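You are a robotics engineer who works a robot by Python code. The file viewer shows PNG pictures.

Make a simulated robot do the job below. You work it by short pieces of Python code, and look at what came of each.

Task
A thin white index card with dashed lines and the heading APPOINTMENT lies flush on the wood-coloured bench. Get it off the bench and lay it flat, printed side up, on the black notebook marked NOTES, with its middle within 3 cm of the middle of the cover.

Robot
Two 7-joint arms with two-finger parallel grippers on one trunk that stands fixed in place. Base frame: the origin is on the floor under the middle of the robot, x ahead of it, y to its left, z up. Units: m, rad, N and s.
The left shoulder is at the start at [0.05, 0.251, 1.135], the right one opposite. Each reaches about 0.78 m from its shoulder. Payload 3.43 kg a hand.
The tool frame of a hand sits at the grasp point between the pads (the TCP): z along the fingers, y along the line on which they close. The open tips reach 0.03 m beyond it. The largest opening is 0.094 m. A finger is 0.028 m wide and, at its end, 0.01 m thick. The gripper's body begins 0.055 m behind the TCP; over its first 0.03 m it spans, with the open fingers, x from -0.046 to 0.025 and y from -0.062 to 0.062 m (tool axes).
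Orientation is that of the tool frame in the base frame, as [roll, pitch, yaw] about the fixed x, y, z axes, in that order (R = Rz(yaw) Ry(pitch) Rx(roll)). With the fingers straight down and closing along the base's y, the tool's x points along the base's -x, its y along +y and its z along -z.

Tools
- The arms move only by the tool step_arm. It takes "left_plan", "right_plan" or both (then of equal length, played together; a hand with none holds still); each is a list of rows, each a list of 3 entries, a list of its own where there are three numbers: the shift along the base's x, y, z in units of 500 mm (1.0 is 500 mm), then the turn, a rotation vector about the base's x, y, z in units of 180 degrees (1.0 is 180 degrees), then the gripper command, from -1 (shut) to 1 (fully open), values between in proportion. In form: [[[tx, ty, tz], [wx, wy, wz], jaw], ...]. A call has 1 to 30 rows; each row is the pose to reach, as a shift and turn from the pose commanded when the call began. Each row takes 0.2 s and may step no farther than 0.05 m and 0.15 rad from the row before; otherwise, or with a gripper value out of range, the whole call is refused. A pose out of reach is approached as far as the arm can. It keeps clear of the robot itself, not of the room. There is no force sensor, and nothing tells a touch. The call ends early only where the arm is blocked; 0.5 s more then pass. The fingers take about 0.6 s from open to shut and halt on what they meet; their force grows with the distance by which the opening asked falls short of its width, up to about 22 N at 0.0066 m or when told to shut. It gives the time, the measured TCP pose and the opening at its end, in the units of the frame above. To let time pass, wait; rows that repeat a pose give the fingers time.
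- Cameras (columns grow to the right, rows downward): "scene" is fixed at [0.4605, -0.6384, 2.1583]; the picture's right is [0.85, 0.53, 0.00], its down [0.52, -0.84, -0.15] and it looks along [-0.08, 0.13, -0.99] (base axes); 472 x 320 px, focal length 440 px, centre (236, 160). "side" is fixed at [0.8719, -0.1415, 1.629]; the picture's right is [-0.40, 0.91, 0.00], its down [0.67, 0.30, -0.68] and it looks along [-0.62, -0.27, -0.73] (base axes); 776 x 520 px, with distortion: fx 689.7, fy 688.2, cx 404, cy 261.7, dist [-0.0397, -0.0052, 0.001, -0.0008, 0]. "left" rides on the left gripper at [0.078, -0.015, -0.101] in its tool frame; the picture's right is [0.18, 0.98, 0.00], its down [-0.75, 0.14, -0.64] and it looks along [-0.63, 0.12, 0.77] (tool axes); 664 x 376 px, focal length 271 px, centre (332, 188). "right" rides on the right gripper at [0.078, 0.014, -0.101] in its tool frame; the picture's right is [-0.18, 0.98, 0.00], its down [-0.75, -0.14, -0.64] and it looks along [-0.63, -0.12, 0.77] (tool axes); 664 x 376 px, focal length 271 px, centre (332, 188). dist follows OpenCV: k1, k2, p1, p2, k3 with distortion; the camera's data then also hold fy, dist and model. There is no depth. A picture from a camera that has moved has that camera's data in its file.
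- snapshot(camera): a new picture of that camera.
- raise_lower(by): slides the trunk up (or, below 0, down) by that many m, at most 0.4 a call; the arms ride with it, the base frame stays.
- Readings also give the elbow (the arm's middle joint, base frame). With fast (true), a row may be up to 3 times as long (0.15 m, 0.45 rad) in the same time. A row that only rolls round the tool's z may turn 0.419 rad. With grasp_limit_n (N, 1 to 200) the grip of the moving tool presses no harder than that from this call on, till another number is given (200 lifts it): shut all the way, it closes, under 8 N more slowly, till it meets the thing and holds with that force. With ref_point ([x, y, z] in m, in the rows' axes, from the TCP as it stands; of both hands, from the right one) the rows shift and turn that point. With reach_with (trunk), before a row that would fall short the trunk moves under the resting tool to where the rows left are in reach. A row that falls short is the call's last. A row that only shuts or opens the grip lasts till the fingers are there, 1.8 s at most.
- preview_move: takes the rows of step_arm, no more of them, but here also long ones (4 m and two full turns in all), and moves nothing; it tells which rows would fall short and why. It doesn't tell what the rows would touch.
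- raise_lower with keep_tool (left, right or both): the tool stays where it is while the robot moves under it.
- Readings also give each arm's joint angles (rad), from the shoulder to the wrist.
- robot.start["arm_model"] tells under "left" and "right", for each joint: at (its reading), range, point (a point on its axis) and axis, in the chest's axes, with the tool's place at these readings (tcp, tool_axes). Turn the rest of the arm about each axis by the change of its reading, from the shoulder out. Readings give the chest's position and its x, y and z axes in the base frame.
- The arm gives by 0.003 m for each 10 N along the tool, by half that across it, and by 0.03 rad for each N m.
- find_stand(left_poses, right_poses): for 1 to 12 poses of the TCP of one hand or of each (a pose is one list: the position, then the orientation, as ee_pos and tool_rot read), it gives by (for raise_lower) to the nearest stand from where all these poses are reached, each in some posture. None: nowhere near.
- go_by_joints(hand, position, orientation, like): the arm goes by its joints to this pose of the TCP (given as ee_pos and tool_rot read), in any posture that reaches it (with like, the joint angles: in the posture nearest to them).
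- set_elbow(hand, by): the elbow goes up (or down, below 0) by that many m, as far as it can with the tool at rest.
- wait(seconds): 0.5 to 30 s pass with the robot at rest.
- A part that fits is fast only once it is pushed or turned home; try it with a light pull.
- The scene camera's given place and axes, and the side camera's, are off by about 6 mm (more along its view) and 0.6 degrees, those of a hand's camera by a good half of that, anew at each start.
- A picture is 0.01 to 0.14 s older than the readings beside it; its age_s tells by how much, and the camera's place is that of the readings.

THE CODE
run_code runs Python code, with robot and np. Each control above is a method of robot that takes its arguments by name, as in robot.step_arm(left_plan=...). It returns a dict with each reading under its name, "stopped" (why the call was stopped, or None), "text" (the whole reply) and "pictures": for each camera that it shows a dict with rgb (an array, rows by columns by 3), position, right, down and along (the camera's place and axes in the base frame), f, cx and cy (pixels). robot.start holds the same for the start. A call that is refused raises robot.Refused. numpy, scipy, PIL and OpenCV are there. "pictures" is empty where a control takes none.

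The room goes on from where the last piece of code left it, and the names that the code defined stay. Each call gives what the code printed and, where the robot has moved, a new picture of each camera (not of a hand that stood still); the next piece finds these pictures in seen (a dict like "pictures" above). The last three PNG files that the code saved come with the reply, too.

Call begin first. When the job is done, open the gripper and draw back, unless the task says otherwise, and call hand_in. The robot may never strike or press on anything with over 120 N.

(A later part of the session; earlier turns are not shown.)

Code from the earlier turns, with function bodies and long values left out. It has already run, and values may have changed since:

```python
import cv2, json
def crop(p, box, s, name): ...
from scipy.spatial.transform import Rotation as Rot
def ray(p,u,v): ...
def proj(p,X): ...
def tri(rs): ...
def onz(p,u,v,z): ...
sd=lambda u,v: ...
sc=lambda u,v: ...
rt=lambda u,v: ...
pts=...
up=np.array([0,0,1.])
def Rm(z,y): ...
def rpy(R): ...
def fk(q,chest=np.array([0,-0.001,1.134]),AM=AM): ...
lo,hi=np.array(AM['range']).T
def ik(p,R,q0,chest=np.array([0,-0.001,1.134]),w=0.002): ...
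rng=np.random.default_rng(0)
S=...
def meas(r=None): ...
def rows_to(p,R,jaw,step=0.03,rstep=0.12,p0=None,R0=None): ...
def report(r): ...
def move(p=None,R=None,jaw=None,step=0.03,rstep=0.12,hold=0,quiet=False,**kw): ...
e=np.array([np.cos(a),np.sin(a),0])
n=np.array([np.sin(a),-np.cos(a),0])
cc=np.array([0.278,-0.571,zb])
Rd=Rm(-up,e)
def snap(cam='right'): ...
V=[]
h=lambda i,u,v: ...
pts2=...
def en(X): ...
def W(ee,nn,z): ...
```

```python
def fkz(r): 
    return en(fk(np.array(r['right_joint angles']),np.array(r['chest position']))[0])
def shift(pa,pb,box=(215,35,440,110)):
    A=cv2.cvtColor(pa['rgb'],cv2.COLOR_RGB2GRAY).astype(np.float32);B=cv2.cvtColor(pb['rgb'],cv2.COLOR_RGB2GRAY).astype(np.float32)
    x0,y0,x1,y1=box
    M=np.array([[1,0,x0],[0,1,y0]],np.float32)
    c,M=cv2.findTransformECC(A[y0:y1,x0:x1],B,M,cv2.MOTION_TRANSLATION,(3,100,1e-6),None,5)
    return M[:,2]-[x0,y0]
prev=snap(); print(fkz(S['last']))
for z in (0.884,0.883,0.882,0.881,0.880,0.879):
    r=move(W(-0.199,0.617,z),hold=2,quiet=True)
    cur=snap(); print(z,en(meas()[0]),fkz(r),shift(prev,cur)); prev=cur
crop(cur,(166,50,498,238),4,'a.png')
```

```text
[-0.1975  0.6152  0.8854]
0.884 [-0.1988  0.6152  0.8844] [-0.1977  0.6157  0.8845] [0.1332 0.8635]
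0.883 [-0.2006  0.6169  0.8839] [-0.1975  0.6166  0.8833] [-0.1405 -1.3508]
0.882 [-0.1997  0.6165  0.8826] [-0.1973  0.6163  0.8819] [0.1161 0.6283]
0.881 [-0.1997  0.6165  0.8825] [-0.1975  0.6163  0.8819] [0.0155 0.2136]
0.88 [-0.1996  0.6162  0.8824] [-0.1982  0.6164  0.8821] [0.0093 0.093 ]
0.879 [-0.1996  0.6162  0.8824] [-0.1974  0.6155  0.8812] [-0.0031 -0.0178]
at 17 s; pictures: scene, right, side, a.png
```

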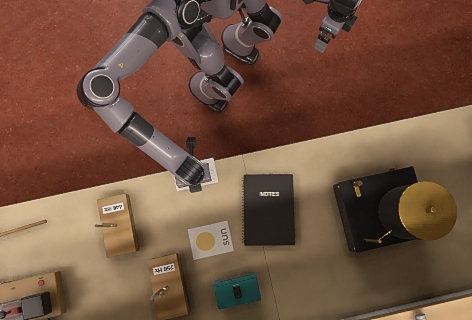

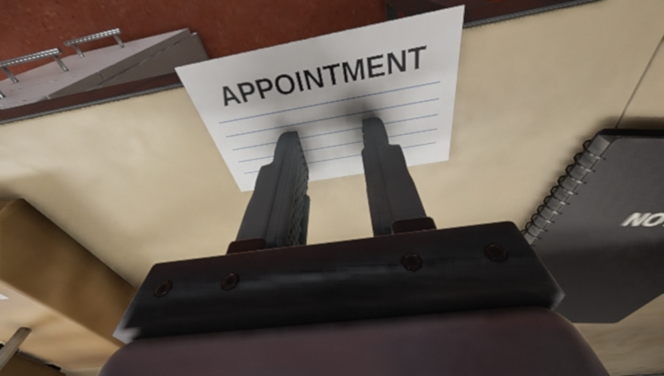

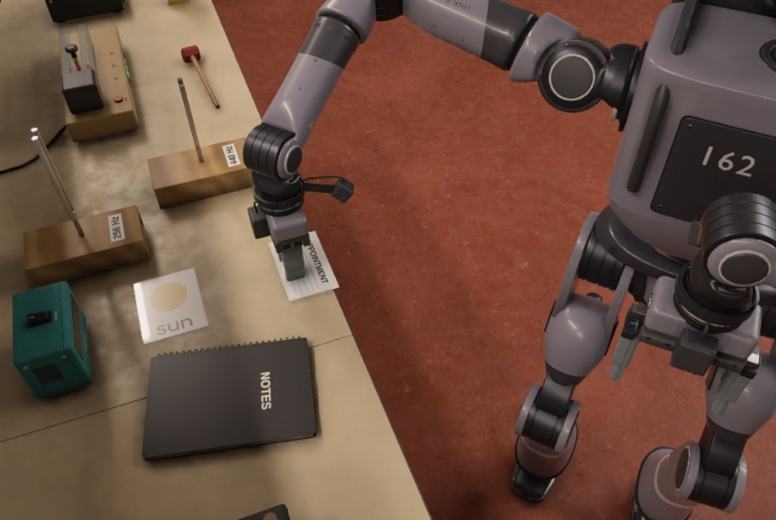

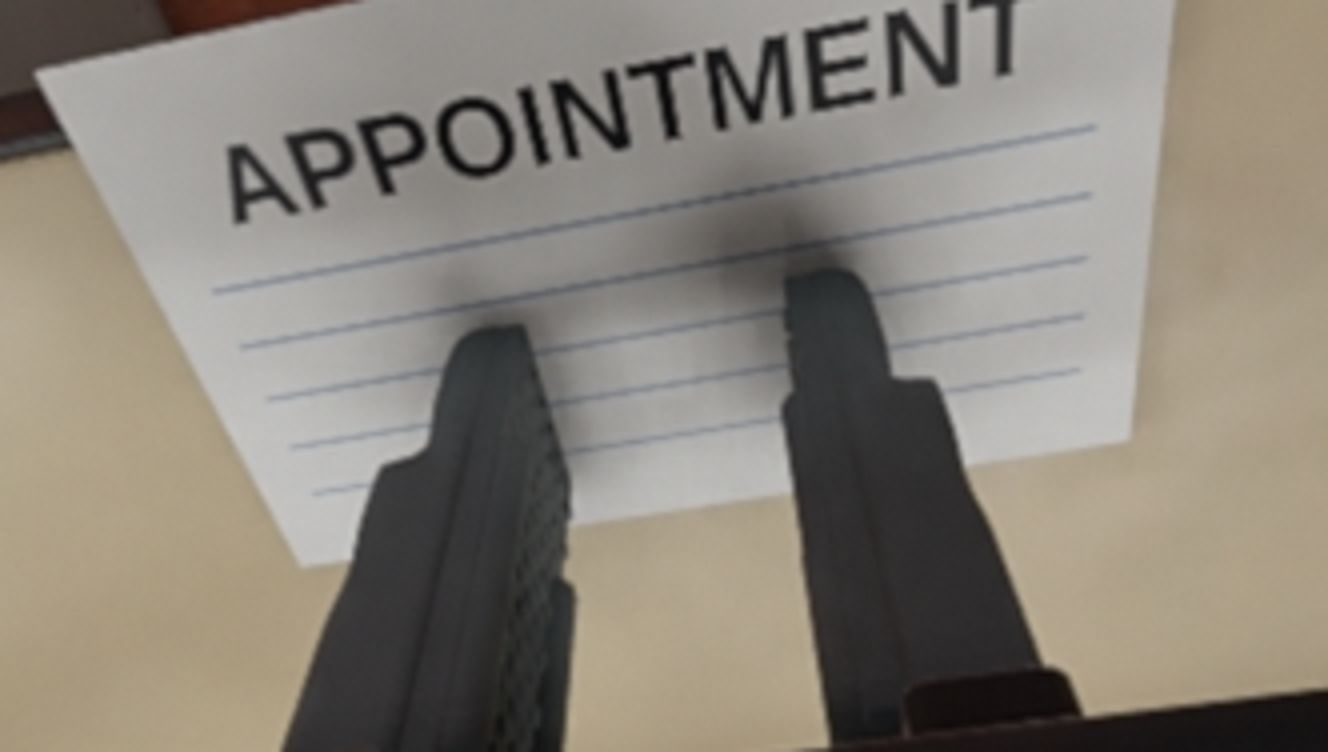

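```python
zc=0.852
move(W(-0.199,0.617,0.880),quiet=True)
r=move(W(-0.199,0.609,0.880),step=0.002,hold=2)
cur2=snap(); print(fkz(r),shift(cur,cur2))
crop(cur2,(132,0,532,226),3.3,'a.png')
crop(snap('side'),(230,170,390,330),6,'b.png')
```

```text
t 18.9 pos [ 0.2865 -0.573   0.8816] err mm [-0.4 -0.1  1.6] roterr deg [-0.1  -0.23  0.06] open 0.0328 q [0.428, 1.868, -0.904, 1.761, -1.365, 1.079, -2.403] elbow [0.0289, -0.5396, 1.2051] chest 1.1329 stopped None
[-0.1981  0.6084  0.882 ] [0.3187 1.226 ]
at 19 s; pictures: scene, right, side, a.png, b.png
```

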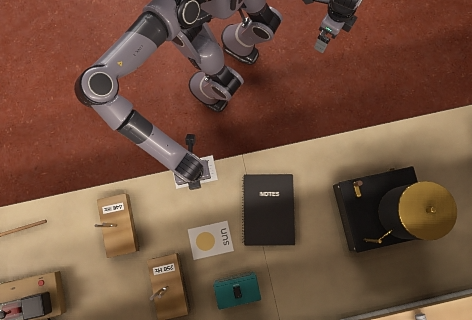

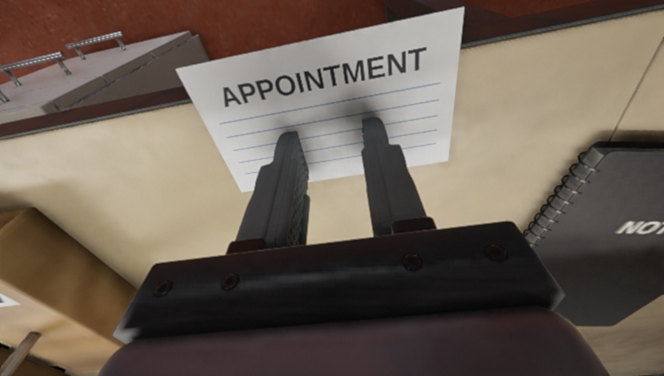

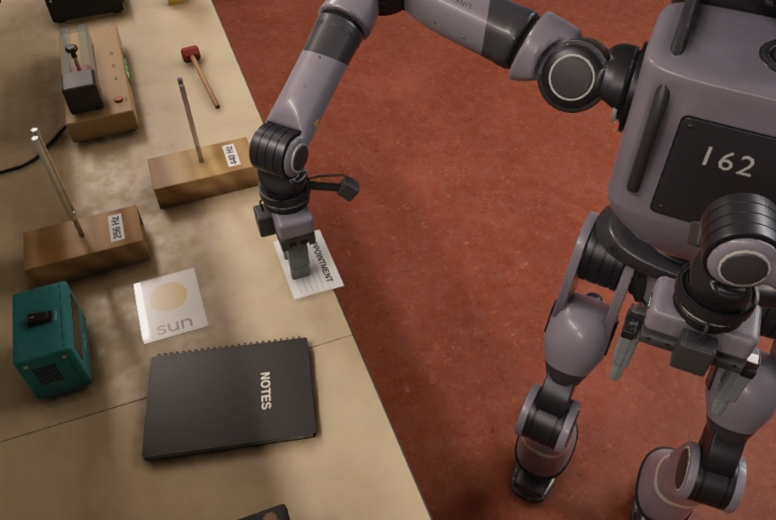

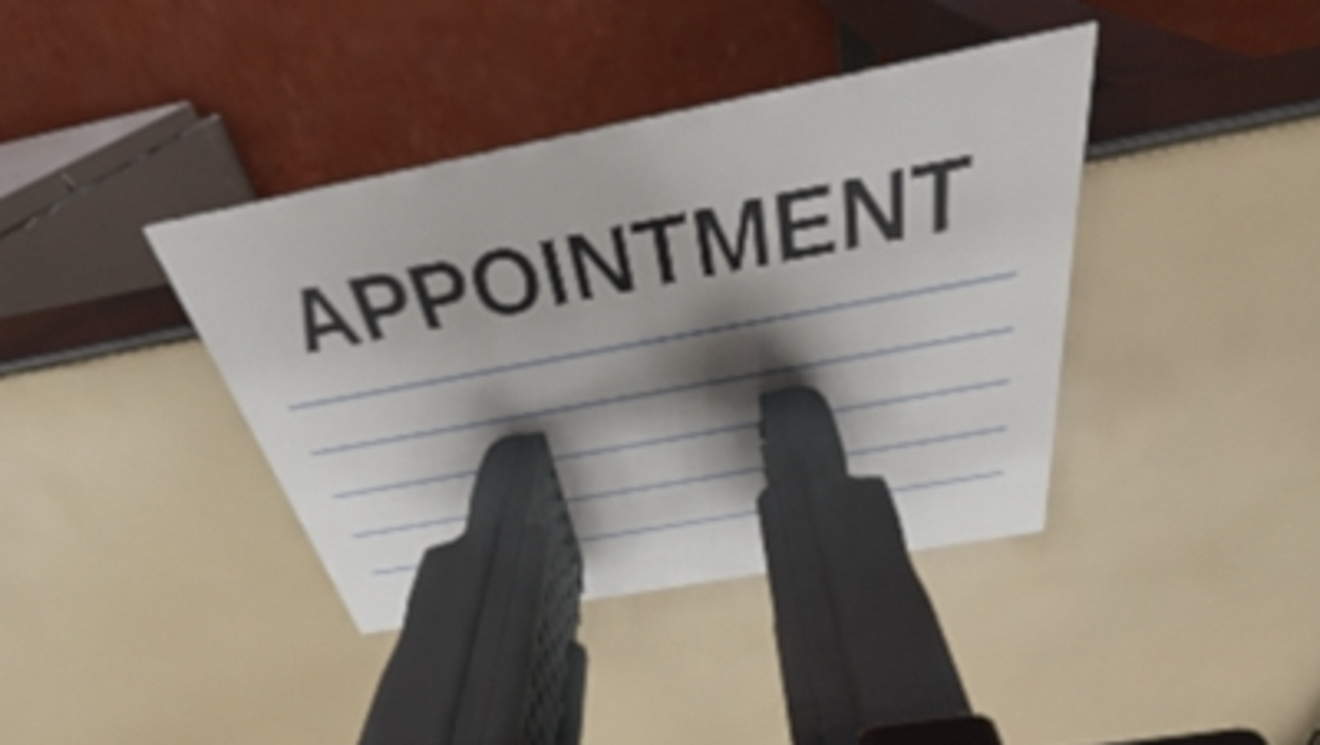

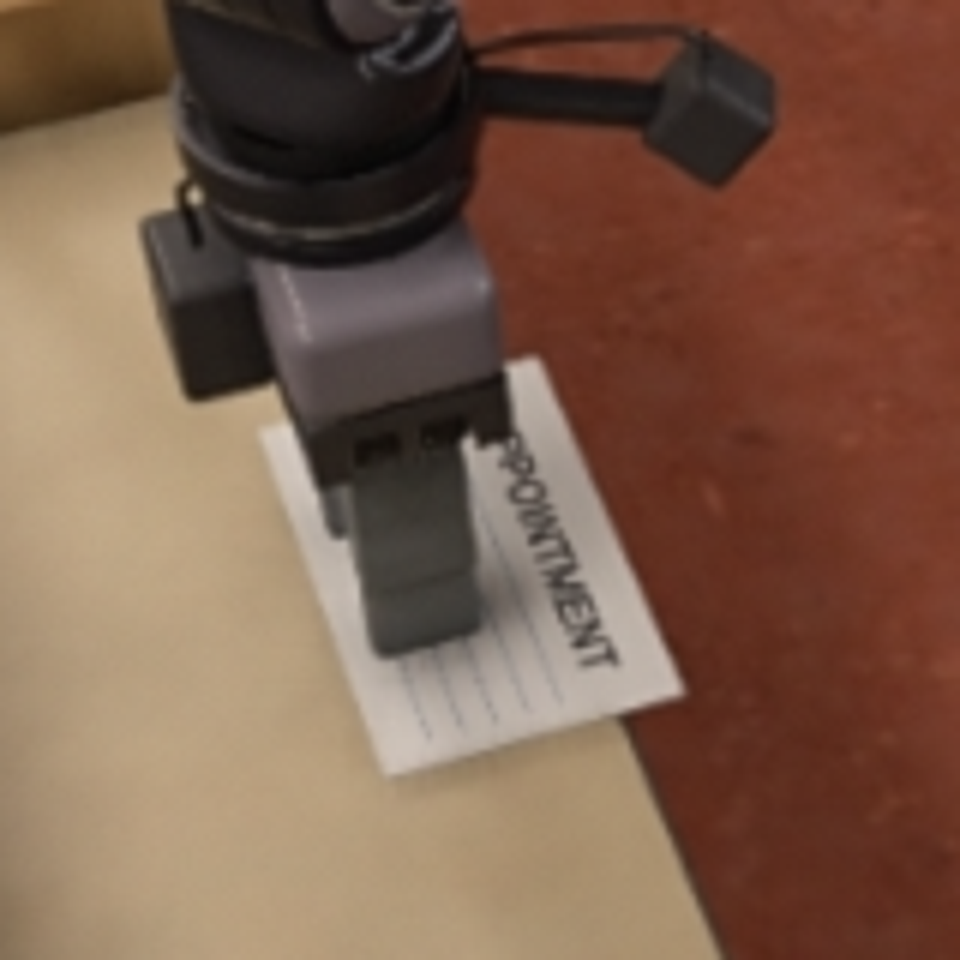

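```python
r=move(W(-0.199,0.601,0.880),step=0.002,hold=2)
r=move(W(-0.199,0.601,0.888),step=0.002)
r=move(W(-0.199,0.601,0.93),step=0.02,jaw=-0.3)
r=move(W(-0.199,0.590,0.95),jaw=1,hold=3)
Vc=snap()
r=move(W(-0.05,0.70,1.05),hold=2)
r=move(W(-0.01,0.80,1.05),hold=2)
Vn1=snap()
r=move(W(-0.05,0.76,1.00),hold=2)
Vn2=snap()
crop(Vc,(0,0,664,376),2,'a.png');crop(Vn1,(0,0,664,376),2,'b.png');crop(Vn2,(0,0,664,376),2,'c.png')
```

```text
t 20.2 pos [ 0.2807 -0.5675  0.8822] err mm [-0.6 -0.3  2.2] roterr deg [-0.1  -0.23 -0.05] open 0.0328 q [0.428, 1.89, -0.922, 1.794, -1.361, 1.058, -2.389] elbow [0.027, -0.5383, 1.2119] chest 1.1329 stopped None
t 21.5 pos [ 0.2805 -0.5665  0.8887] err mm [-0.8  0.7  0.7] roterr deg [-0.02 -0.15 -0.05] open 0.0328 q [0.435, 1.906, -0.916, 1.805, -1.347, 1.068, -2.393] elbow [0.0267, -0.537, 1.213] chest 1.1329 stopped None
t 22.6 pos [ 0.2819 -0.5666  0.9307] err mm [0.6 0.6 0.7] roterr deg [ 0.06 -0.23 -0.05] open 0.0328 q [0.471, 1.97, -0.853, 1.82, -1.285, 1.162, -2.414] elbow [0.0138, -0.5311, 1.2335] chest 1.1329 stopped None
t 23.5 pos [ 0.2732 -0.5583  0.9512] err mm [-0.4  1.   1.2] roterr deg [-0.1  -0.23 -0.05] open 0.094 q [0.499, 2.028, -0.848, 1.869, -1.251, 1.183, -2.409] elbow [0.0044, -0.5248, 1.2414] chest 1.1329 stopped None
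t 25.8 pos [ 0.4549 -0.5307  1.0517] err mm [-1.9  2.   1.7] roterr deg [-0.1  -0.23 -0.05] open 0.094 q [1.358, 1.122, -0.862, 1.225, -1.855, 2.016, -2.347] elbow [0.193, -0.5154, 1.124] chest 1.1416 stopped None
t 27.2 pos [ 0.5367 -0.5649  1.0509] err mm [-18.9  10.8   0.9] roterr deg [-0.02 -0.15 -0.05] open 0.094 q [1.745, 0.628, -1.197, 0.133, -2.025, 1.772, -2.866] elbow [0.2978, -0.4113, 1.1947] chest 1.1418 stopped None
t 28.7 pos [ 0.479  -0.5653  1.0016] err mm [-20.   10.1   1.6] roterr deg [-0.18 -0.31 -0.05] open 0.094 q [1.419, 1.091, -1.093, 1.002, -1.82, 1.815, -2.489] elbow [0.2009, -0.5099, 1.1267] chest 1.1412 stopped None
at 29 s; pictures: scene, right, side, a.png, b.png, c.png
```

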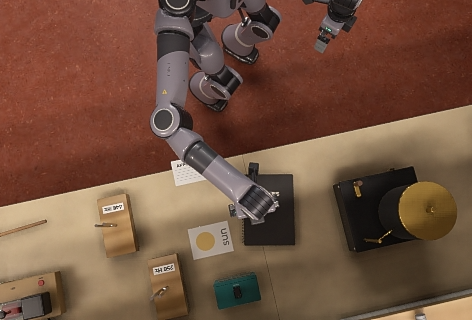

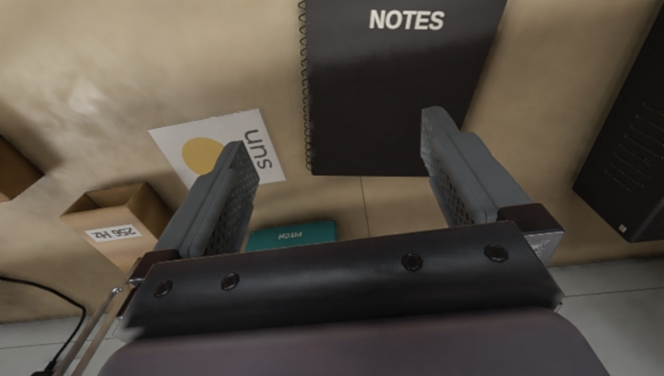

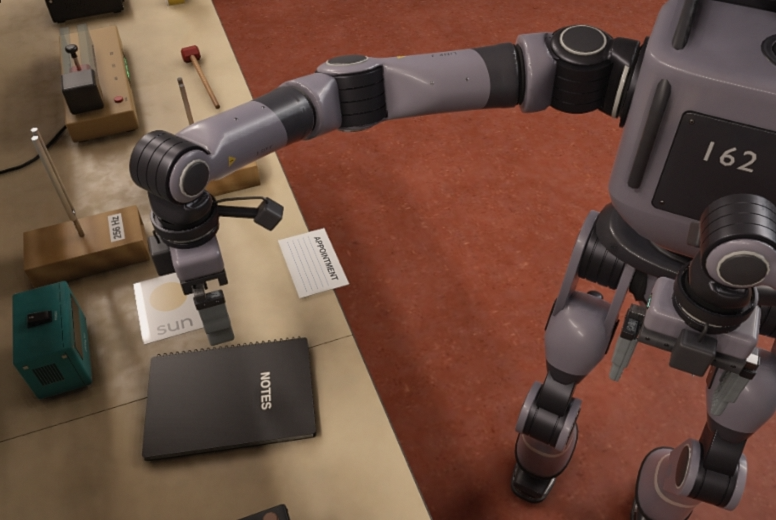

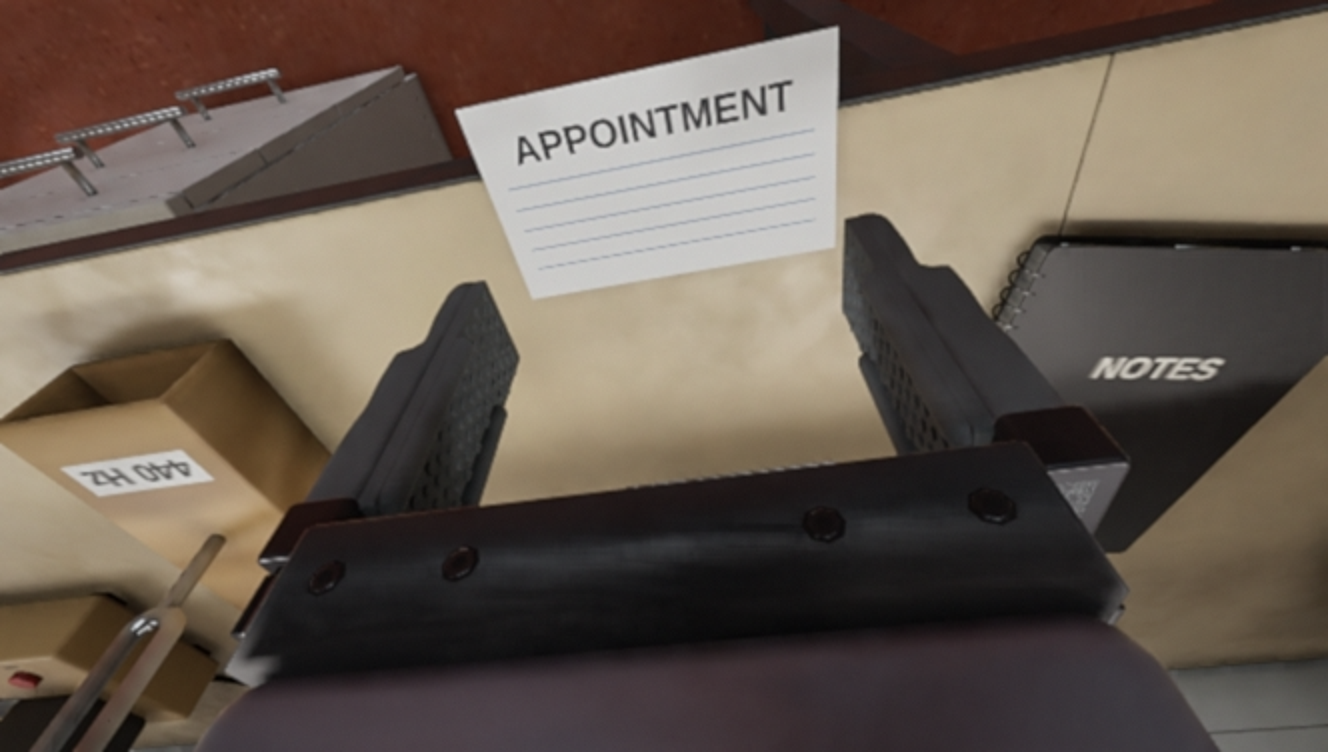

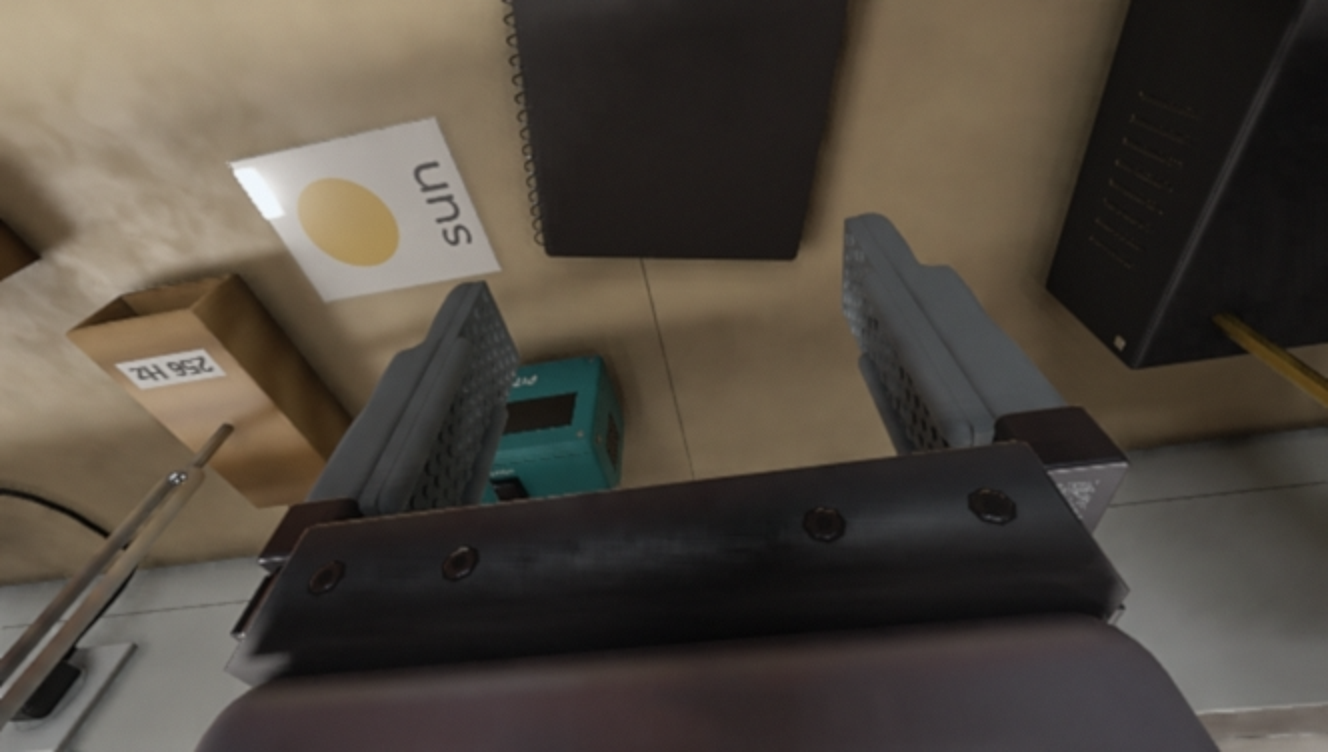

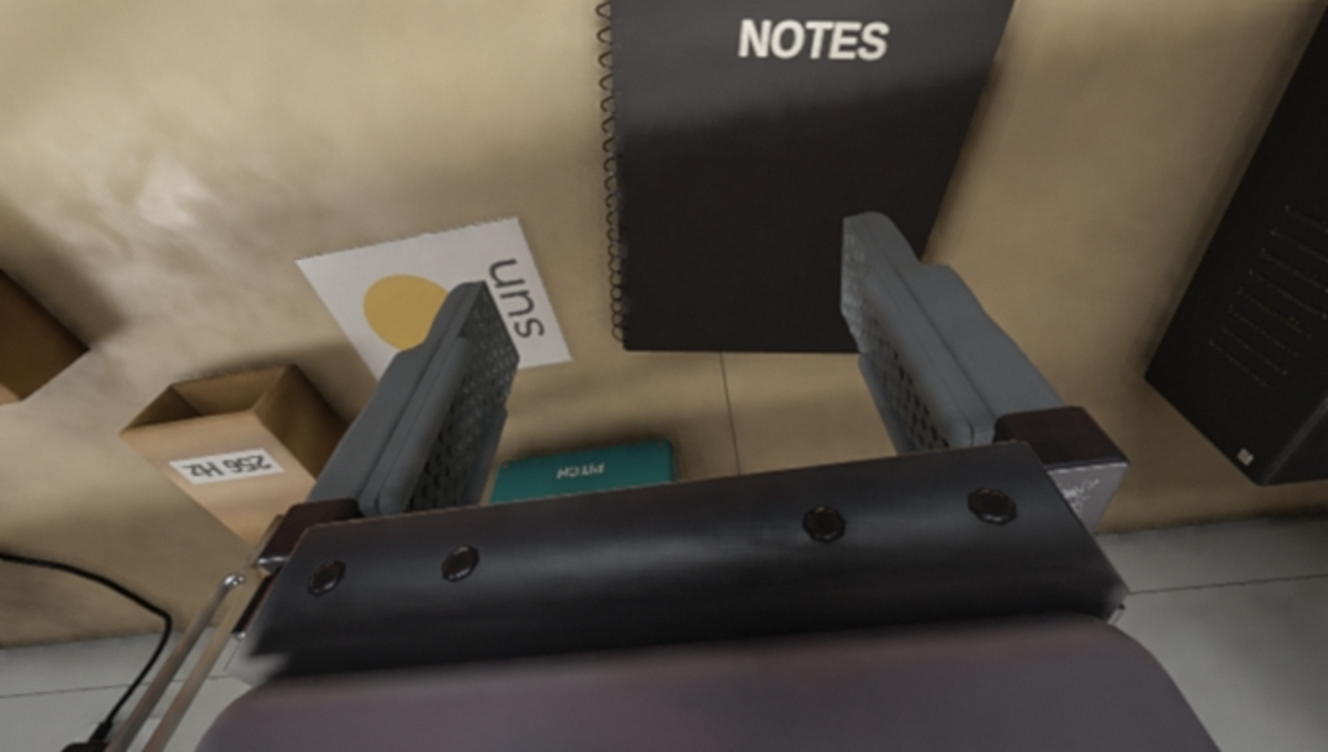

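```python
def resync(r=None):
    S['p'],S['R']=meas(r)
S['p']=meas()[0]
for nm,(u,v) in {'A':(456,109),'B':(839,26),'C':(835,246),'D':(532,299),'e1':(481,181),'e2':(839,107),'e1o':(479,177),'e2o':(839,103)}.items():
    print(nm,en(onz(Vc,u/2,v/2,0.853)))
print('n1',en(tri([ray(Vc,1044/2,247/2),h(2,814,286),h(0,1079,299)])[0]),en(onz(Vc,1044/2,247/2,0.861)))
print('n2',en(tri(pts2['n2'])[0]),en(onz(V[2],1131/2,293/2,0.861)))
print('n3',en(onz(Vn1,797/2,260/2,0.861)))
print('n4',en(tri([ray(Vn1,546/2,256/2),ray(Vn2,624/2,350/2)])[0]),en(onz(Vn1,546/2,256/2,0.861)),en(onz(Vn2,624/2,350/2,0.861)))
for k in ('n1','n2','n3','n4'): print(k,en(tri(pts[k])[0]))
def Rt(th,sgn=1,yaw=0):
    d=Rot.from_euler('z',yaw,degrees=True).apply(n); th=np.radians(th)
    return Rm(d*np.cos(th)-up*np.sin(th),sgn*(up*np.cos(th)+d*np.sin(th)))
for sgn in (1,-1):
  for ch in (1.134,1.21):
    chest=np.array([0,-0.001,ch])
    path=[(W(-0.199,0.50,0.852),Rt(0,sgn)),(W(-0.199,0.535,0.852),Rt(0,sgn)),(W(-0.199,0.535,0.95),Rt(0,sgn)),(W(-0.1,0.62,0.96),Rt(20,sgn)),(W(-0.02,0.70,0.92),Rt(38,sgn)),(W(-0.02,0.69,0.89),Rt(45,sgn))]
    print('sgn',sgn,'chest',ch)
    for k in range(14):
        q,err=ik(*path[0],rng.uniform(lo,hi),chest)
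        if err>0.003: continue
        el=fk(q,chest)[2][3]
        if el[1]>-0.27: continue
        out=[]
        for p,R in path:
            q,err=ik(p,R,q,chest); out.append((q.copy(),err))
        print(out[0][0].round(2),out[-1][0].round(2),'maxerr',round(max(o[1] for o in out),4),'margin',round(min(np.minimum(o[0]-lo,hi-o[0]).min() for o in out),2),el.round(2))
```

```text
A [-0.2625  0.5469  0.853 ]
B [-0.1356  0.5464  0.853 ]
C [-0.1356  0.6219  0.853 ]
D [-0.2626  0.6232  0.853 ]
e1 [-0.2639  0.5715  0.853 ]
e2 [-0.1351  0.5701  0.853 ]
e1o [-0.264  0.57   0.853]
e2o [-0.1351  0.5688  0.853 ]
n1 [-0.0572  0.6346  0.8582] [-0.0588  0.6327  0.861 ]
n2 [0.0885 0.6649 0.8587] [0.0865 0.6632 0.861 ]
n3 [0.0461 0.8676 0.861 ]
n4 [-0.0997  0.8372  0.8619] [-0.0999  0.8376  0.861 ] [-0.1    0.838  0.861]
n1 [-0.0598  0.6341  0.8578]
n2 [0.0831 0.6642 0.8577]
n3 [0.0402 0.8685 0.8579]
n4 [-0.1081  0.8388  0.852 ]
sgn 1 chest 1.134
[2.33 1.81 2.57 2.19 2.11 1.87 0.82] [ 2.01 -0.11  2.49  1.88  2.86  0.41  2.64] maxerr 0.131 margin 0.0 [ 0.   -0.54  1.07]
[-1.1   0.58  0.13  2.19  1.73  1.12  0.55] [ 0.35  0.1   0.47  1.88  2.86  1.47 -1.36] maxerr 0.0102 margin 0.0 [-0.16 -0.42  1.  ]
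[ 2.33  1.81  2.57  2.19 -1.03 -1.87 -2.32] [ 2.97  1.18  2.57  2.11  0.23 -0.71 -2.47] maxerr 0.1061 margin 0.0 [ 0.   -0.54  1.07]
[ 2.97  1.71  1.86  2.19 -0.93 -2.   -2.23] [ 2.97  1.18  2.57  2.11  0.23 -0.71 -2.47] maxerr 0.1061 margin 0.0 [ 0.05 -0.54  1.07]
sgn 1 chest 1.21
[-0.91  0.5  -0.    1.89  1.57  1.1   0.71] [ 0.24  0.06  0.48  1.75  2.86  1.23 -1.3 ] maxerr 0.0002 margin 0.0 [-0.14 -0.4   1.03]
[2.45 2.11 2.56 1.89 1.95 1.66 0.82] [2.97 1.82 2.57 1.92 2.86 0.96 0.5 ] maxerr 0.121 margin 0.0 [-0.04 -0.5   1.07]
[ 0.15  1.22 -1.67  1.89  2.3   2.01  1.04] [ 0.24  0.06  0.48  1.75  2.86  1.23 -1.3 ] maxerr 0.0004 margin 0.0 [ 0.07 -0.52  1.09]
[2.72 1.98 2.18 1.89 2.09 1.82 0.9 ] [2.97 1.82 2.57 1.92 2.86 0.96 0.5 ] maxerr 0.121 margin 0.0 [ 0.01 -0.52  1.08]
[-0.7   1.03 -0.58  1.89  1.95  1.66  0.82] [ 0.24  0.06  0.48  1.75  2.86  1.23 -1.3 ] maxerr 0.0002 margin 0.0 [-0.04 -0.5   1.07]
[ 2.97  1.94  1.87  1.89 -0.96 -1.91 -2.18] [ 2.97  1.58  2.57  2.    0.05 -0.87 -2.66] maxerr 0.1046 margin 0.0 [ 0.03 -0.52  1.09]
[ 0.15  1.22 -1.67  1.89 -0.85 -2.01 -2.1 ] [ 0.91  1.25 -1.4   1.75  0.41 -1.12 -3.  ] maxerr 0.0 margin 0.0 [ 0.07 -0.52  1.09]
sgn -1 chest 1.134
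[ 2.33  1.81  2.57  2.19  2.11  1.87 -2.32] [ 2.01 -0.11  2.49  1.88  2.86  0.41 -0.5 ] maxerr 0.131 margin 0.0 [ 0.   -0.54  1.07]
[-0.09  1.43 -1.37  2.19 -0.92 -2.01  0.92] [ 0.61  1.28 -0.82  1.88  0.5  -1.31 -0.12] maxerr 0.0 margin 0.0 [ 0.05 -0.54  1.07]
[-1.02  1.2  -0.3   2.19 -1.12 -1.74  0.75] [-1.11  1.92  0.63  1.88  0.66 -1.07  0.27] maxerr 0.0001 margin 0.0 [-0.04 -0.53  1.06]
[-0.09  1.43 -1.37  2.19  2.23  2.01 -2.22] [ 0.01  1.03 -0.46  1.93  2.86  1.25 -3.  ] maxerr 0.1282 margin 0.0 [ 0.05 -0.54  1.07]
sgn -1 chest 1.21
[-0.91  0.55 -0.04  1.89 -1.54 -1.15  0.71] [ 0.12  0.8  -0.17  1.75  0.13 -1.29 -0.48] maxerr 0.0 margin 0.06 [-0.14 -0.41  1.04]
[ 0.15  1.22 -1.67  1.89 -0.85 -2.01  1.04] [ 0.76  1.23 -1.21  1.75  0.39 -1.14  0.09] maxerr 0.0 margin 0.0 [ 0.07 -0.52  1.09]
[ 0.15  1.22 -1.67  1.89 -0.85 -2.01  1.04] [ 0.76  1.23 -1.21  1.75  0.39 -1.14  0.09] maxerr 0.0 margin 0.0 [ 0.07 -0.52  1.09]
[-0.87  0.78 -0.24  1.89 -1.38 -1.39  0.74] [ 0.14  0.87 -0.24  1.75  0.17 -1.28 -0.41] maxerr 0.0 margin 0.0 [-0.1  -0.46  1.06]
[ 2.97  1.94  1.87  1.89  2.18  1.91 -2.18] [ 2.97  1.82  2.57  1.92  2.86  0.96 -2.65] maxerr 0.121 margin 0.0 [ 0.03 -0.52  1.09]
[-0.12  1.21 -1.34  1.89  2.2   1.93 -2.17] [ 0.06  0.94 -0.53  1.75  2.86  1.14 -3.  ] maxerr 0.0976 margin 0.0 [ 0.04 -0.52  1.09]
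[-0.17  1.21 -1.28  1.89 -0.96 -1.92  0.96] [ 0.51  1.18 -0.89  1.75  0.35 -1.18 -0.02] maxerr 0.0 margin 0.09 [ 0.03 -0.52  1.09]
[ 0.15  1.22 -1.67  1.89 -0.85 -2.01  1.04] [ 0.76  1.23 -1.21  1.75  0.39 -1.14  0.09] maxerr 0.0 margin 0.0 [ 0.07 -0.52  1.09]
[-0.87  0.78 -0.24  1.89 -1.38 -1.39  0.74] [ 0.14  0.87 -0.24  1.75  0.17 -1.28 -0.41] maxerr 0.0 margin 0.0 [-0.1  -0.46  1.06]
[-0.9   0.63 -0.1   1.89 -1.48 -1.24  0.72] [ 0.12  0.83 -0.2   1.75  0.15 -1.29 -0.45] maxerr 0.0 margin 0.04 [-0.13 -0.43  1.05]
at 29 s; pictures: none, as the robot has not moved
```

```python
NB=W(-0.0065,0.7503,0.860)
r=move(W(-0.15,0.50,1.0),Rd,jaw=0,hold=1)
r=robot.raise_lower(by=0.06); S['last']=r; resync(r); report(r)
chest=np.array(r['chest position'])
pt=W(-0.199,0.50,0.97)
q,err=ik(pt,Rt(0,-1),np.array([-0.9,0.7,-0.1,2.1,-1.5,-1.2,0.72]),chest); print(q,err)
q0=np.array(r['right_joint angles'])
for s in np.linspace(0,1,9):
    p,R,J=fk(q0+(q-q0)*s,chest); print(en(p),R[:,2].round(2),J[3])
```

```text
t 31.0 pos [ 0.2447 -0.4604  1.0006] err mm [-0.4  0.5  0.6] roterr deg [-0.18 -0.31 -0.05] open 0.0469 q [1.25, 1.941, -1.134, 2.246, -1.398, 1.6, -2.018] elbow [-0.0309, -0.536, 1.1789] chest 1.1405 stopped None
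t 32.3 pos [ 0.2456 -0.4595  1.0601] err mm [0. 0. 0.] roterr deg [0. 0. 0.] open 0.0469 q [1.239, 1.941, -1.122, 2.244, -1.393, 1.602, -2.019] elbow [-0.0313, -0.5339, 1.2395] chest 1.1987 stopped None
[-1.1519  0.3571  0.3421  2.3801 -1.3493 -0.866   0.3835] 5.788391537960304e-05
[-0.1484  0.4998  1.0596] [ 0.  0. -1.] [-0.0327 -0.5351  1.2365]
[-0.0443  0.4864  1.0293] [ 0.14  0.2  -0.97] [ 0.0291 -0.5471  1.2289]
[0.049  0.4388 1.0078] [ 0.22  0.5  -0.84] [ 0.0749 -0.5483  1.1903]
[0.1175 0.3893 1.0116] [ 0.3   0.77 -0.57] [ 0.092  -0.5389  1.1322]
[0.1538 0.3739 1.0334] [ 0.47  0.86 -0.22] [ 0.0745 -0.5196  1.0708]
[0.1482 0.4067 1.0459] [0.73 0.68 0.06] [ 0.0248 -0.491   1.0232]
[0.0877 0.4664 1.0278] [0.95 0.28 0.14] [-0.0471 -0.4543  1.0032]
[-0.0341  0.5096  0.9887] [ 0.97 -0.25  0.07] [-0.1259 -0.4106  1.0186]
[-0.199  0.5    0.97 ] [ 0.7  -0.71  0.  ] [-0.1946 -0.3614  1.069 ]
at 32 s; pictures: scene, right, left, side
```

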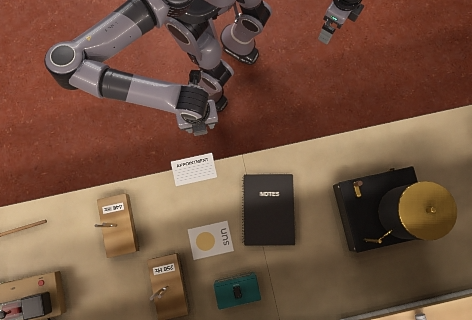

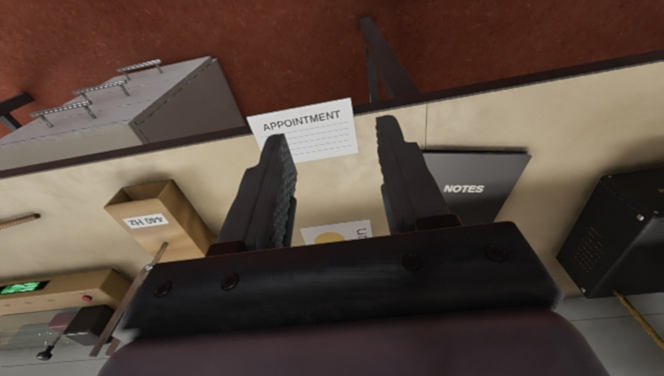

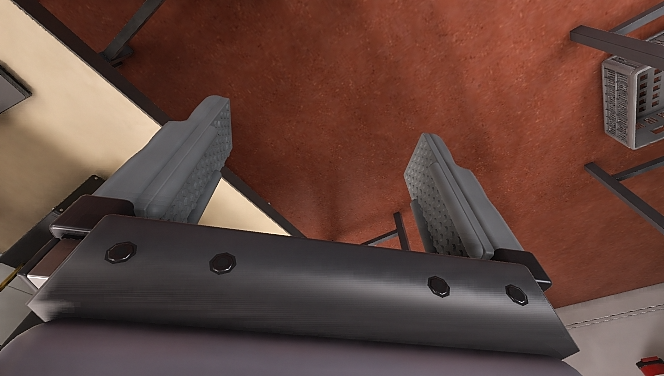

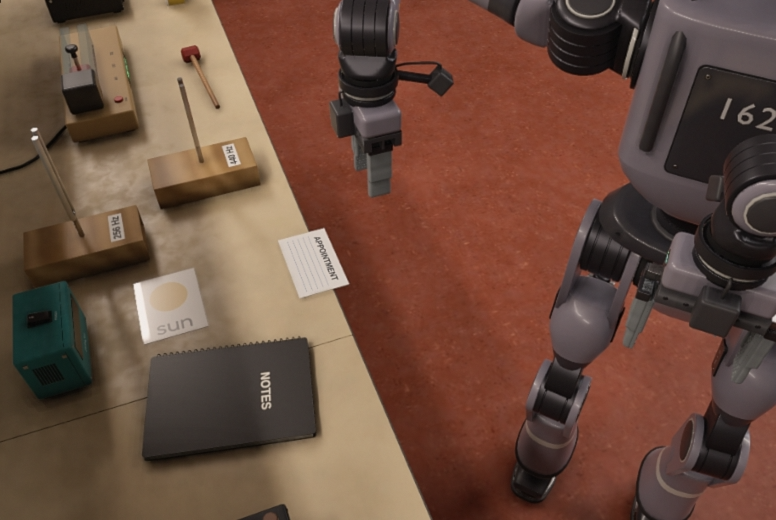

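```python
rows=[[[-0.04*i/6/0.5,0.2*i/6/0.5,0],[0,0,0],1] for i in range(1,7)]
r=robot.step_arm(left_plan=rows); print(r['left_ee_pos'],r['stopped'],r['chest position'])
chest=np.array(r['chest position']); q0=np.array(r['right_joint angles'])
pt=W(-0.12,0.56,1.02); R1=Rt(30,-1)
q,err=ik(pt,R1,np.array([-0.5,0.9,-0.1,2.1,-0.7,-1.0,0.2]),chest); print(q,err)
for s in np.linspace(0,1,9):
    p,R,J=fk(q0+(q-q0)*s,chest); print(en(p),R[:,2].round(2),J[3])
try:
    r=robot.go_by_joints(hand='right',position=list(pt),orientation=list(rpy(R1)),like=list(q))
    S.update(p=pt,R=R1,last=r); report(r)
except robot.Refused as ex: print('refused',ex)
```

```text
[0.3615, 0.1531, 1.1008] None [-0.0009, -0.0001, 1.2017]
[-0.7544  0.9404  0.53    2.5133  0.0496 -1.4328 -0.2915] 0.01599844748645845
[-0.1496  0.4991  1.061 ] [ 0. -0. -1.] [-0.0344 -0.5351  1.2398]
[-0.0364  0.4723  1.0627] [ 0.19  0.32 -0.93] [ 0.008  -0.5437  1.2434]
[0.0582 0.4294 1.0875] [ 0.31  0.65 -0.7 ] [ 0.0447 -0.5482  1.229 ]
[0.1213 0.4041 1.1333] [ 0.43  0.84 -0.34] [ 0.0696 -0.5488  1.2004]
[0.1487 0.4209 1.178 ] [0.61 0.79 0.01] [ 0.0782 -0.5456  1.1634]
[0.1381 0.4775 1.192 ] [0.84 0.51 0.19] [ 0.0684 -0.5388  1.1249]
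[0.0875 0.5455 1.1587] [0.99 0.09 0.11] [ 0.0408 -0.5285  1.092 ]
[-0.0016  0.5866  1.0881] [ 0.93 -0.33 -0.17] [-0.0014 -0.5148  1.0714]
[-0.1182  0.5743  1.0132] [ 0.61 -0.62 -0.5 ] [-0.0529 -0.4976  1.068 ]
refused it found no way there; nothing moved
at 34 s; pictures: scene, left, side
```

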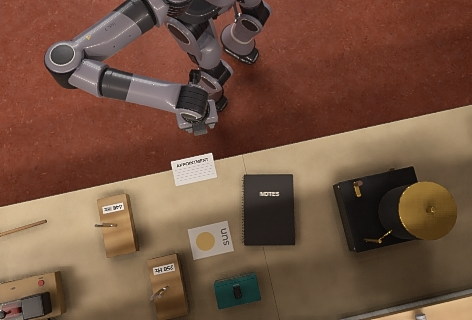

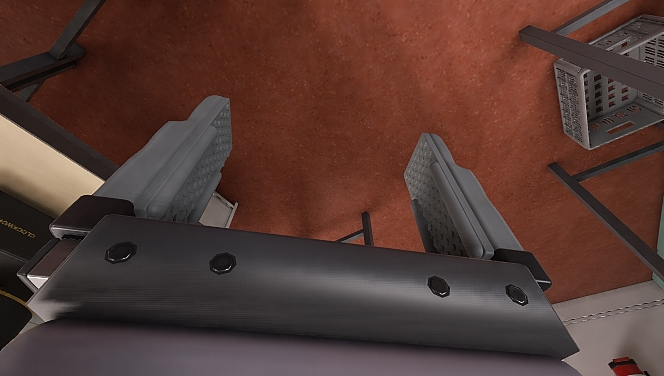

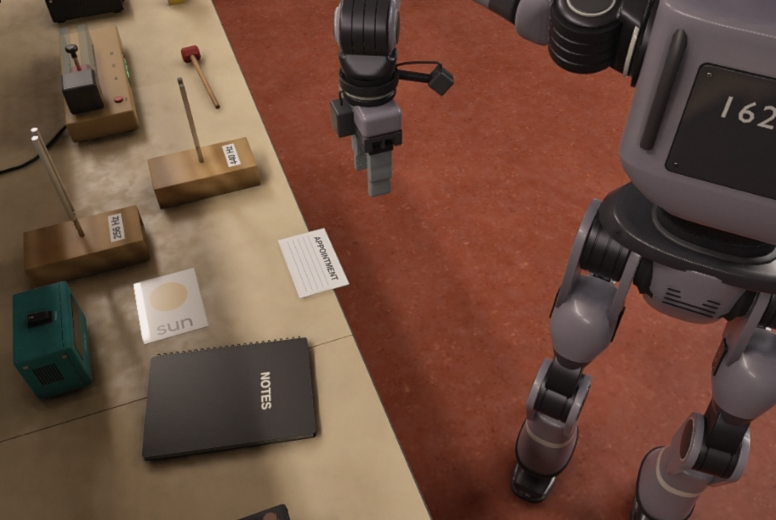

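```python
for pt,th in [(W(-0.05,0.64,1.0),20),(W(0.0,0.62,1.0),10),(W(0.0,0.55,0.98),0),(W(-0.1,0.58,0.98),0)]:
    q,err=ik(pt,Rt(th,-1),np.array([-0.1,0.7,-0.1,2.0,-0.7,-1.0,0.2]),chest); 
    dev=max(np.linalg.norm(np.cross(fk(q0+(q-q0)*s,chest)[0]-S['p'],(pt-S['p'])/np.linalg.norm(pt-S['p']))) for s in np.linspace(0,1,9))
    print(en(pt),th,q.round(2),round(err,4),'dev',round(dev,3),fk(q,chest)[2][3])
```

```text
[-0.05  0.64  1.  ] 20 [-0.2   0.96 -0.02  2.21 -0.24 -1.4  -0.24] 0.0 dev 0.299 [ 0.0343 -0.4945  1.0297]
[0.   0.62 1.  ] 10 [-0.05  0.73 -0.23  2.16 -0.63 -1.4  -0.29] 0.0 dev 0.276 [ 0.0575 -0.4461  0.976 ]
[0.   0.55 0.98] 0 [-0.24  0.57 -0.33  2.2  -1.1  -1.37 -0.17] 0.0 dev 0.245 [ 0.008  -0.4053  0.9496]
[-0.1   0.58  0.98] 0 [-0.63  0.72  0.05  2.26 -0.99 -1.19  0.05] 0.0 dev 0.306 [-0.0654 -0.4492  1.0101]
at 34 s; pictures: none, as the robot has not moved
```

```python
pt=W(-0.12,0.55,0.97)
qf,err=ik(pt,Rt(0,-1),np.array([-0.6,0.7,0,2.2,-1.0,-1.1,0.1]),chest); print(qf,err)
path=[fk(q0+(qf-q0)*s,chest) for s in np.linspace(0,1,13)]
for p,R,J in path: print(en(p),p,R[:,2].round(2),J[3])
assert min(p[0][2] for p in path)>0.95
for k in (4,8,12):
    p,R,_=path[k]
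    r=robot.go_by_joints(hand='right',position=list(p),orientation=list(rpy(R)),like=list(q0+(qf-q0)*k/12))
    S.update(p=p,R=R,last=r); report(r)
    if r['stopped']: break
```

```text
[-0.7735  0.6618  0.0787  2.3023 -1.1006 -1.1692  0.1257] 6.165899362508831e-06
[-0.1496  0.4991  1.061 ] [ 0.2447 -0.46    1.061 ] [ 0. -0. -1.] [-0.0344 -0.5351  1.2398]
[-0.0816  0.4983  1.0462] [ 0.2925 -0.4116  1.0462] [ 0.13  0.13 -0.98] [ 0.0001 -0.5429  1.2404]
[-0.0152  0.4835  1.0342] [ 0.3293 -0.3543  1.0342] [ 0.23  0.31 -0.92] [ 0.0321 -0.5476  1.2305]
[0.0451 0.4602 1.0295] [ 0.3557 -0.2954  1.0295] [ 0.3   0.5  -0.81] [ 0.0587 -0.5492  1.2114]
[0.0954 0.4363 1.034 ] [ 0.3747 -0.2431  1.034 ] [ 0.37  0.67 -0.64] [ 0.0776 -0.5477  1.1848]
[0.1331 0.4204 1.0466] [ 0.3903 -0.2052  1.0466] [ 0.46  0.78 -0.43] [ 0.0872 -0.5431  1.1532]
[0.1561 0.419  1.0626] [ 0.4056 -0.188   1.0626] [ 0.57  0.8  -0.2 ] [ 0.0863 -0.5355  1.1194]
[0.1621 0.4347 1.0751] [ 0.421  -0.1949  1.0751] [0.7  0.71 0.  ] [ 0.0748 -0.5251  1.0864]
[0.1486 0.4649 1.0772] [ 0.4327 -0.2259  1.0772] [0.84 0.52 0.15] [ 0.0532 -0.512   1.0569]
[0.1134 0.5022 1.0648] [ 0.4339 -0.2772  1.0648] [0.95 0.24 0.2 ] [ 0.0227 -0.4963  1.0337]
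[0.0553 0.5359 1.0383] [ 0.4163 -0.342   1.0383] [ 0.98 -0.09  0.18] [-0.0147 -0.4782  1.0189]
[-0.0242  0.5548  1.0034] [ 0.373  -0.4113  1.0034] [ 0.9  -0.42  0.09] [-0.0565 -0.4578  1.0142]
[-0.12  0.55  0.97] [ 0.3016 -0.4753  0.97  ] [ 0.7  -0.71 -0.  ] [-0.1    -0.4353  1.0205]
t 35.9 pos [ 0.3741 -0.2422  1.0336] err mm [-0.6  0.9 -0.4] roterr deg [ 0.1  -0.16 -0.06] open 0.0469 q [0.794, 1.531, -0.937, 2.272, -1.276, 0.672, -1.302] elbow [0.0757, -0.5496, 1.184] chest 1.1954 stopped None
t 38.1 pos [ 0.4318 -0.2261  1.0767] err mm [-0.9 -0.2 -0.5] roterr deg [ 0.15 -0.14  0.16] open 0.0469 q [-0.093, 1.117, -0.326, 2.297, -1.185, -0.264, -0.576] elbow [0.0558, -0.5176, 1.0575] chest 1.1954 stopped None
t 40.1 pos [ 0.3018 -0.4755  0.9711] err mm [ 0.2 -0.2  1.1] roterr deg [ 0.29 -0.03  0.08] open 0.0469 q [-0.796, 0.759, 0.061, 2.328, -1.059, -1.255, 0.161] elbow [-0.0874, -0.4567, 1.0299] chest 1.1953 stopped None
at 40 s; pictures: scene, right, side
```

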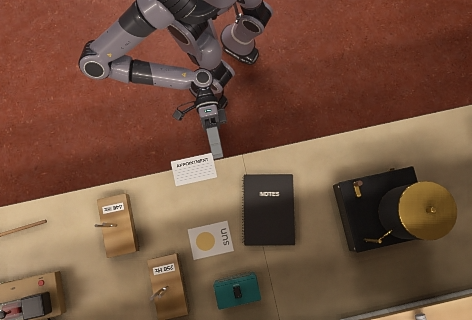

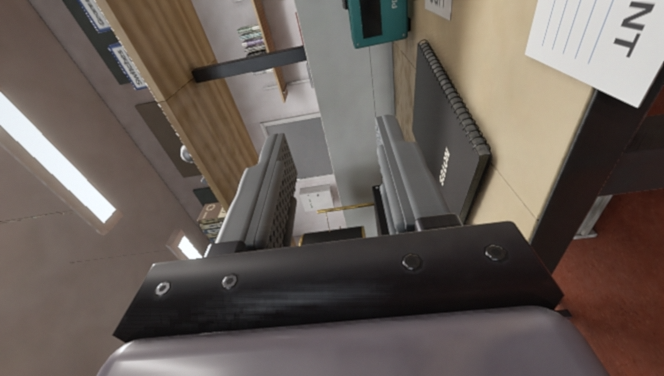

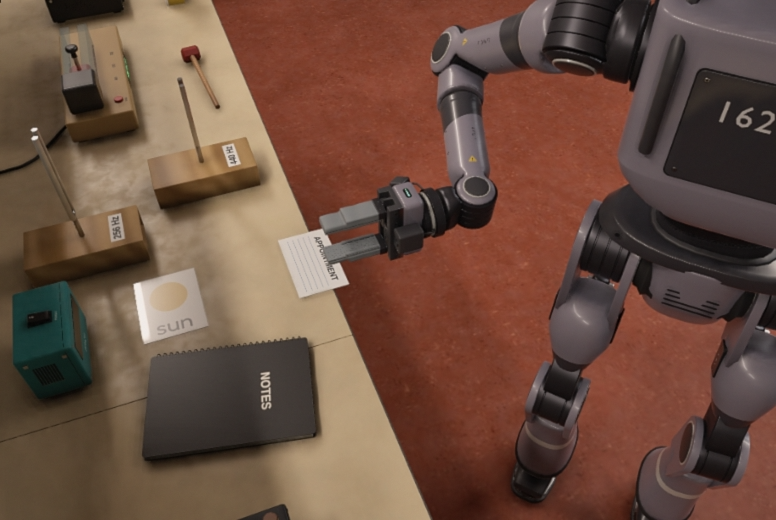

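```python
R0=Rt(0,-1)
def pv(lst):
    rows=[]
    for p,R in lst: rows.append([list((p-S['p'])/0.5),list(Rot.from_matrix(R@S['R'].T).as_rotvec()/np.pi),S['jaw']])
    t=robot.preview_move(right_plan=rows)['text']; print(t); return t
t=pv([(W(-0.17,0.50,0.93),R0),(W(-0.199,0.50,0.852),R0),(W(-0.199,0.535,0.852),R0),(W(-0.199,0.535,0.90),R0),(W(-0.08,0.62,0.94),Rt(15,-1)),(W(0.0,0.70,0.92),Rt(38,-1,-11))])
if 'every row is in reach' in t:
    move(W(-0.17,0.50,0.93),R0,step=0.02)
    move(W(-0.199,0.50,0.852),R0,step=0.015,jaw=-0.3,hold=2)
    Vg=snap(); crop(Vg,(166,0,498,240),4,'a.png')
```

```text
every row is in reach
t 41.6 pos [ 0.2309 -0.476   0.9301] err mm [ 0.  -1.   0.1] roterr deg [0.21 0.05 0.08] open 0.0469 q [-1.051, 0.689, 0.044, 2.269, -1.319, -1.251, 0.445] elbow [-0.1425, -0.441, 1.0627] chest 1.1954 stopped None
t 43.5 pos [ 0.21   -0.4947  0.8521] err mm [-0.2  0.7  0.1] roterr deg [0.21 0.05 0.08] open 0.0332 q [-0.951, 0.637, -0.063, 1.958, -1.466, -1.222, 0.689] elbow [-0.1343, -0.4286, 1.0392] chest 1.1954 stopped None
at 43 s; pictures: scene, right, side, a.png
```

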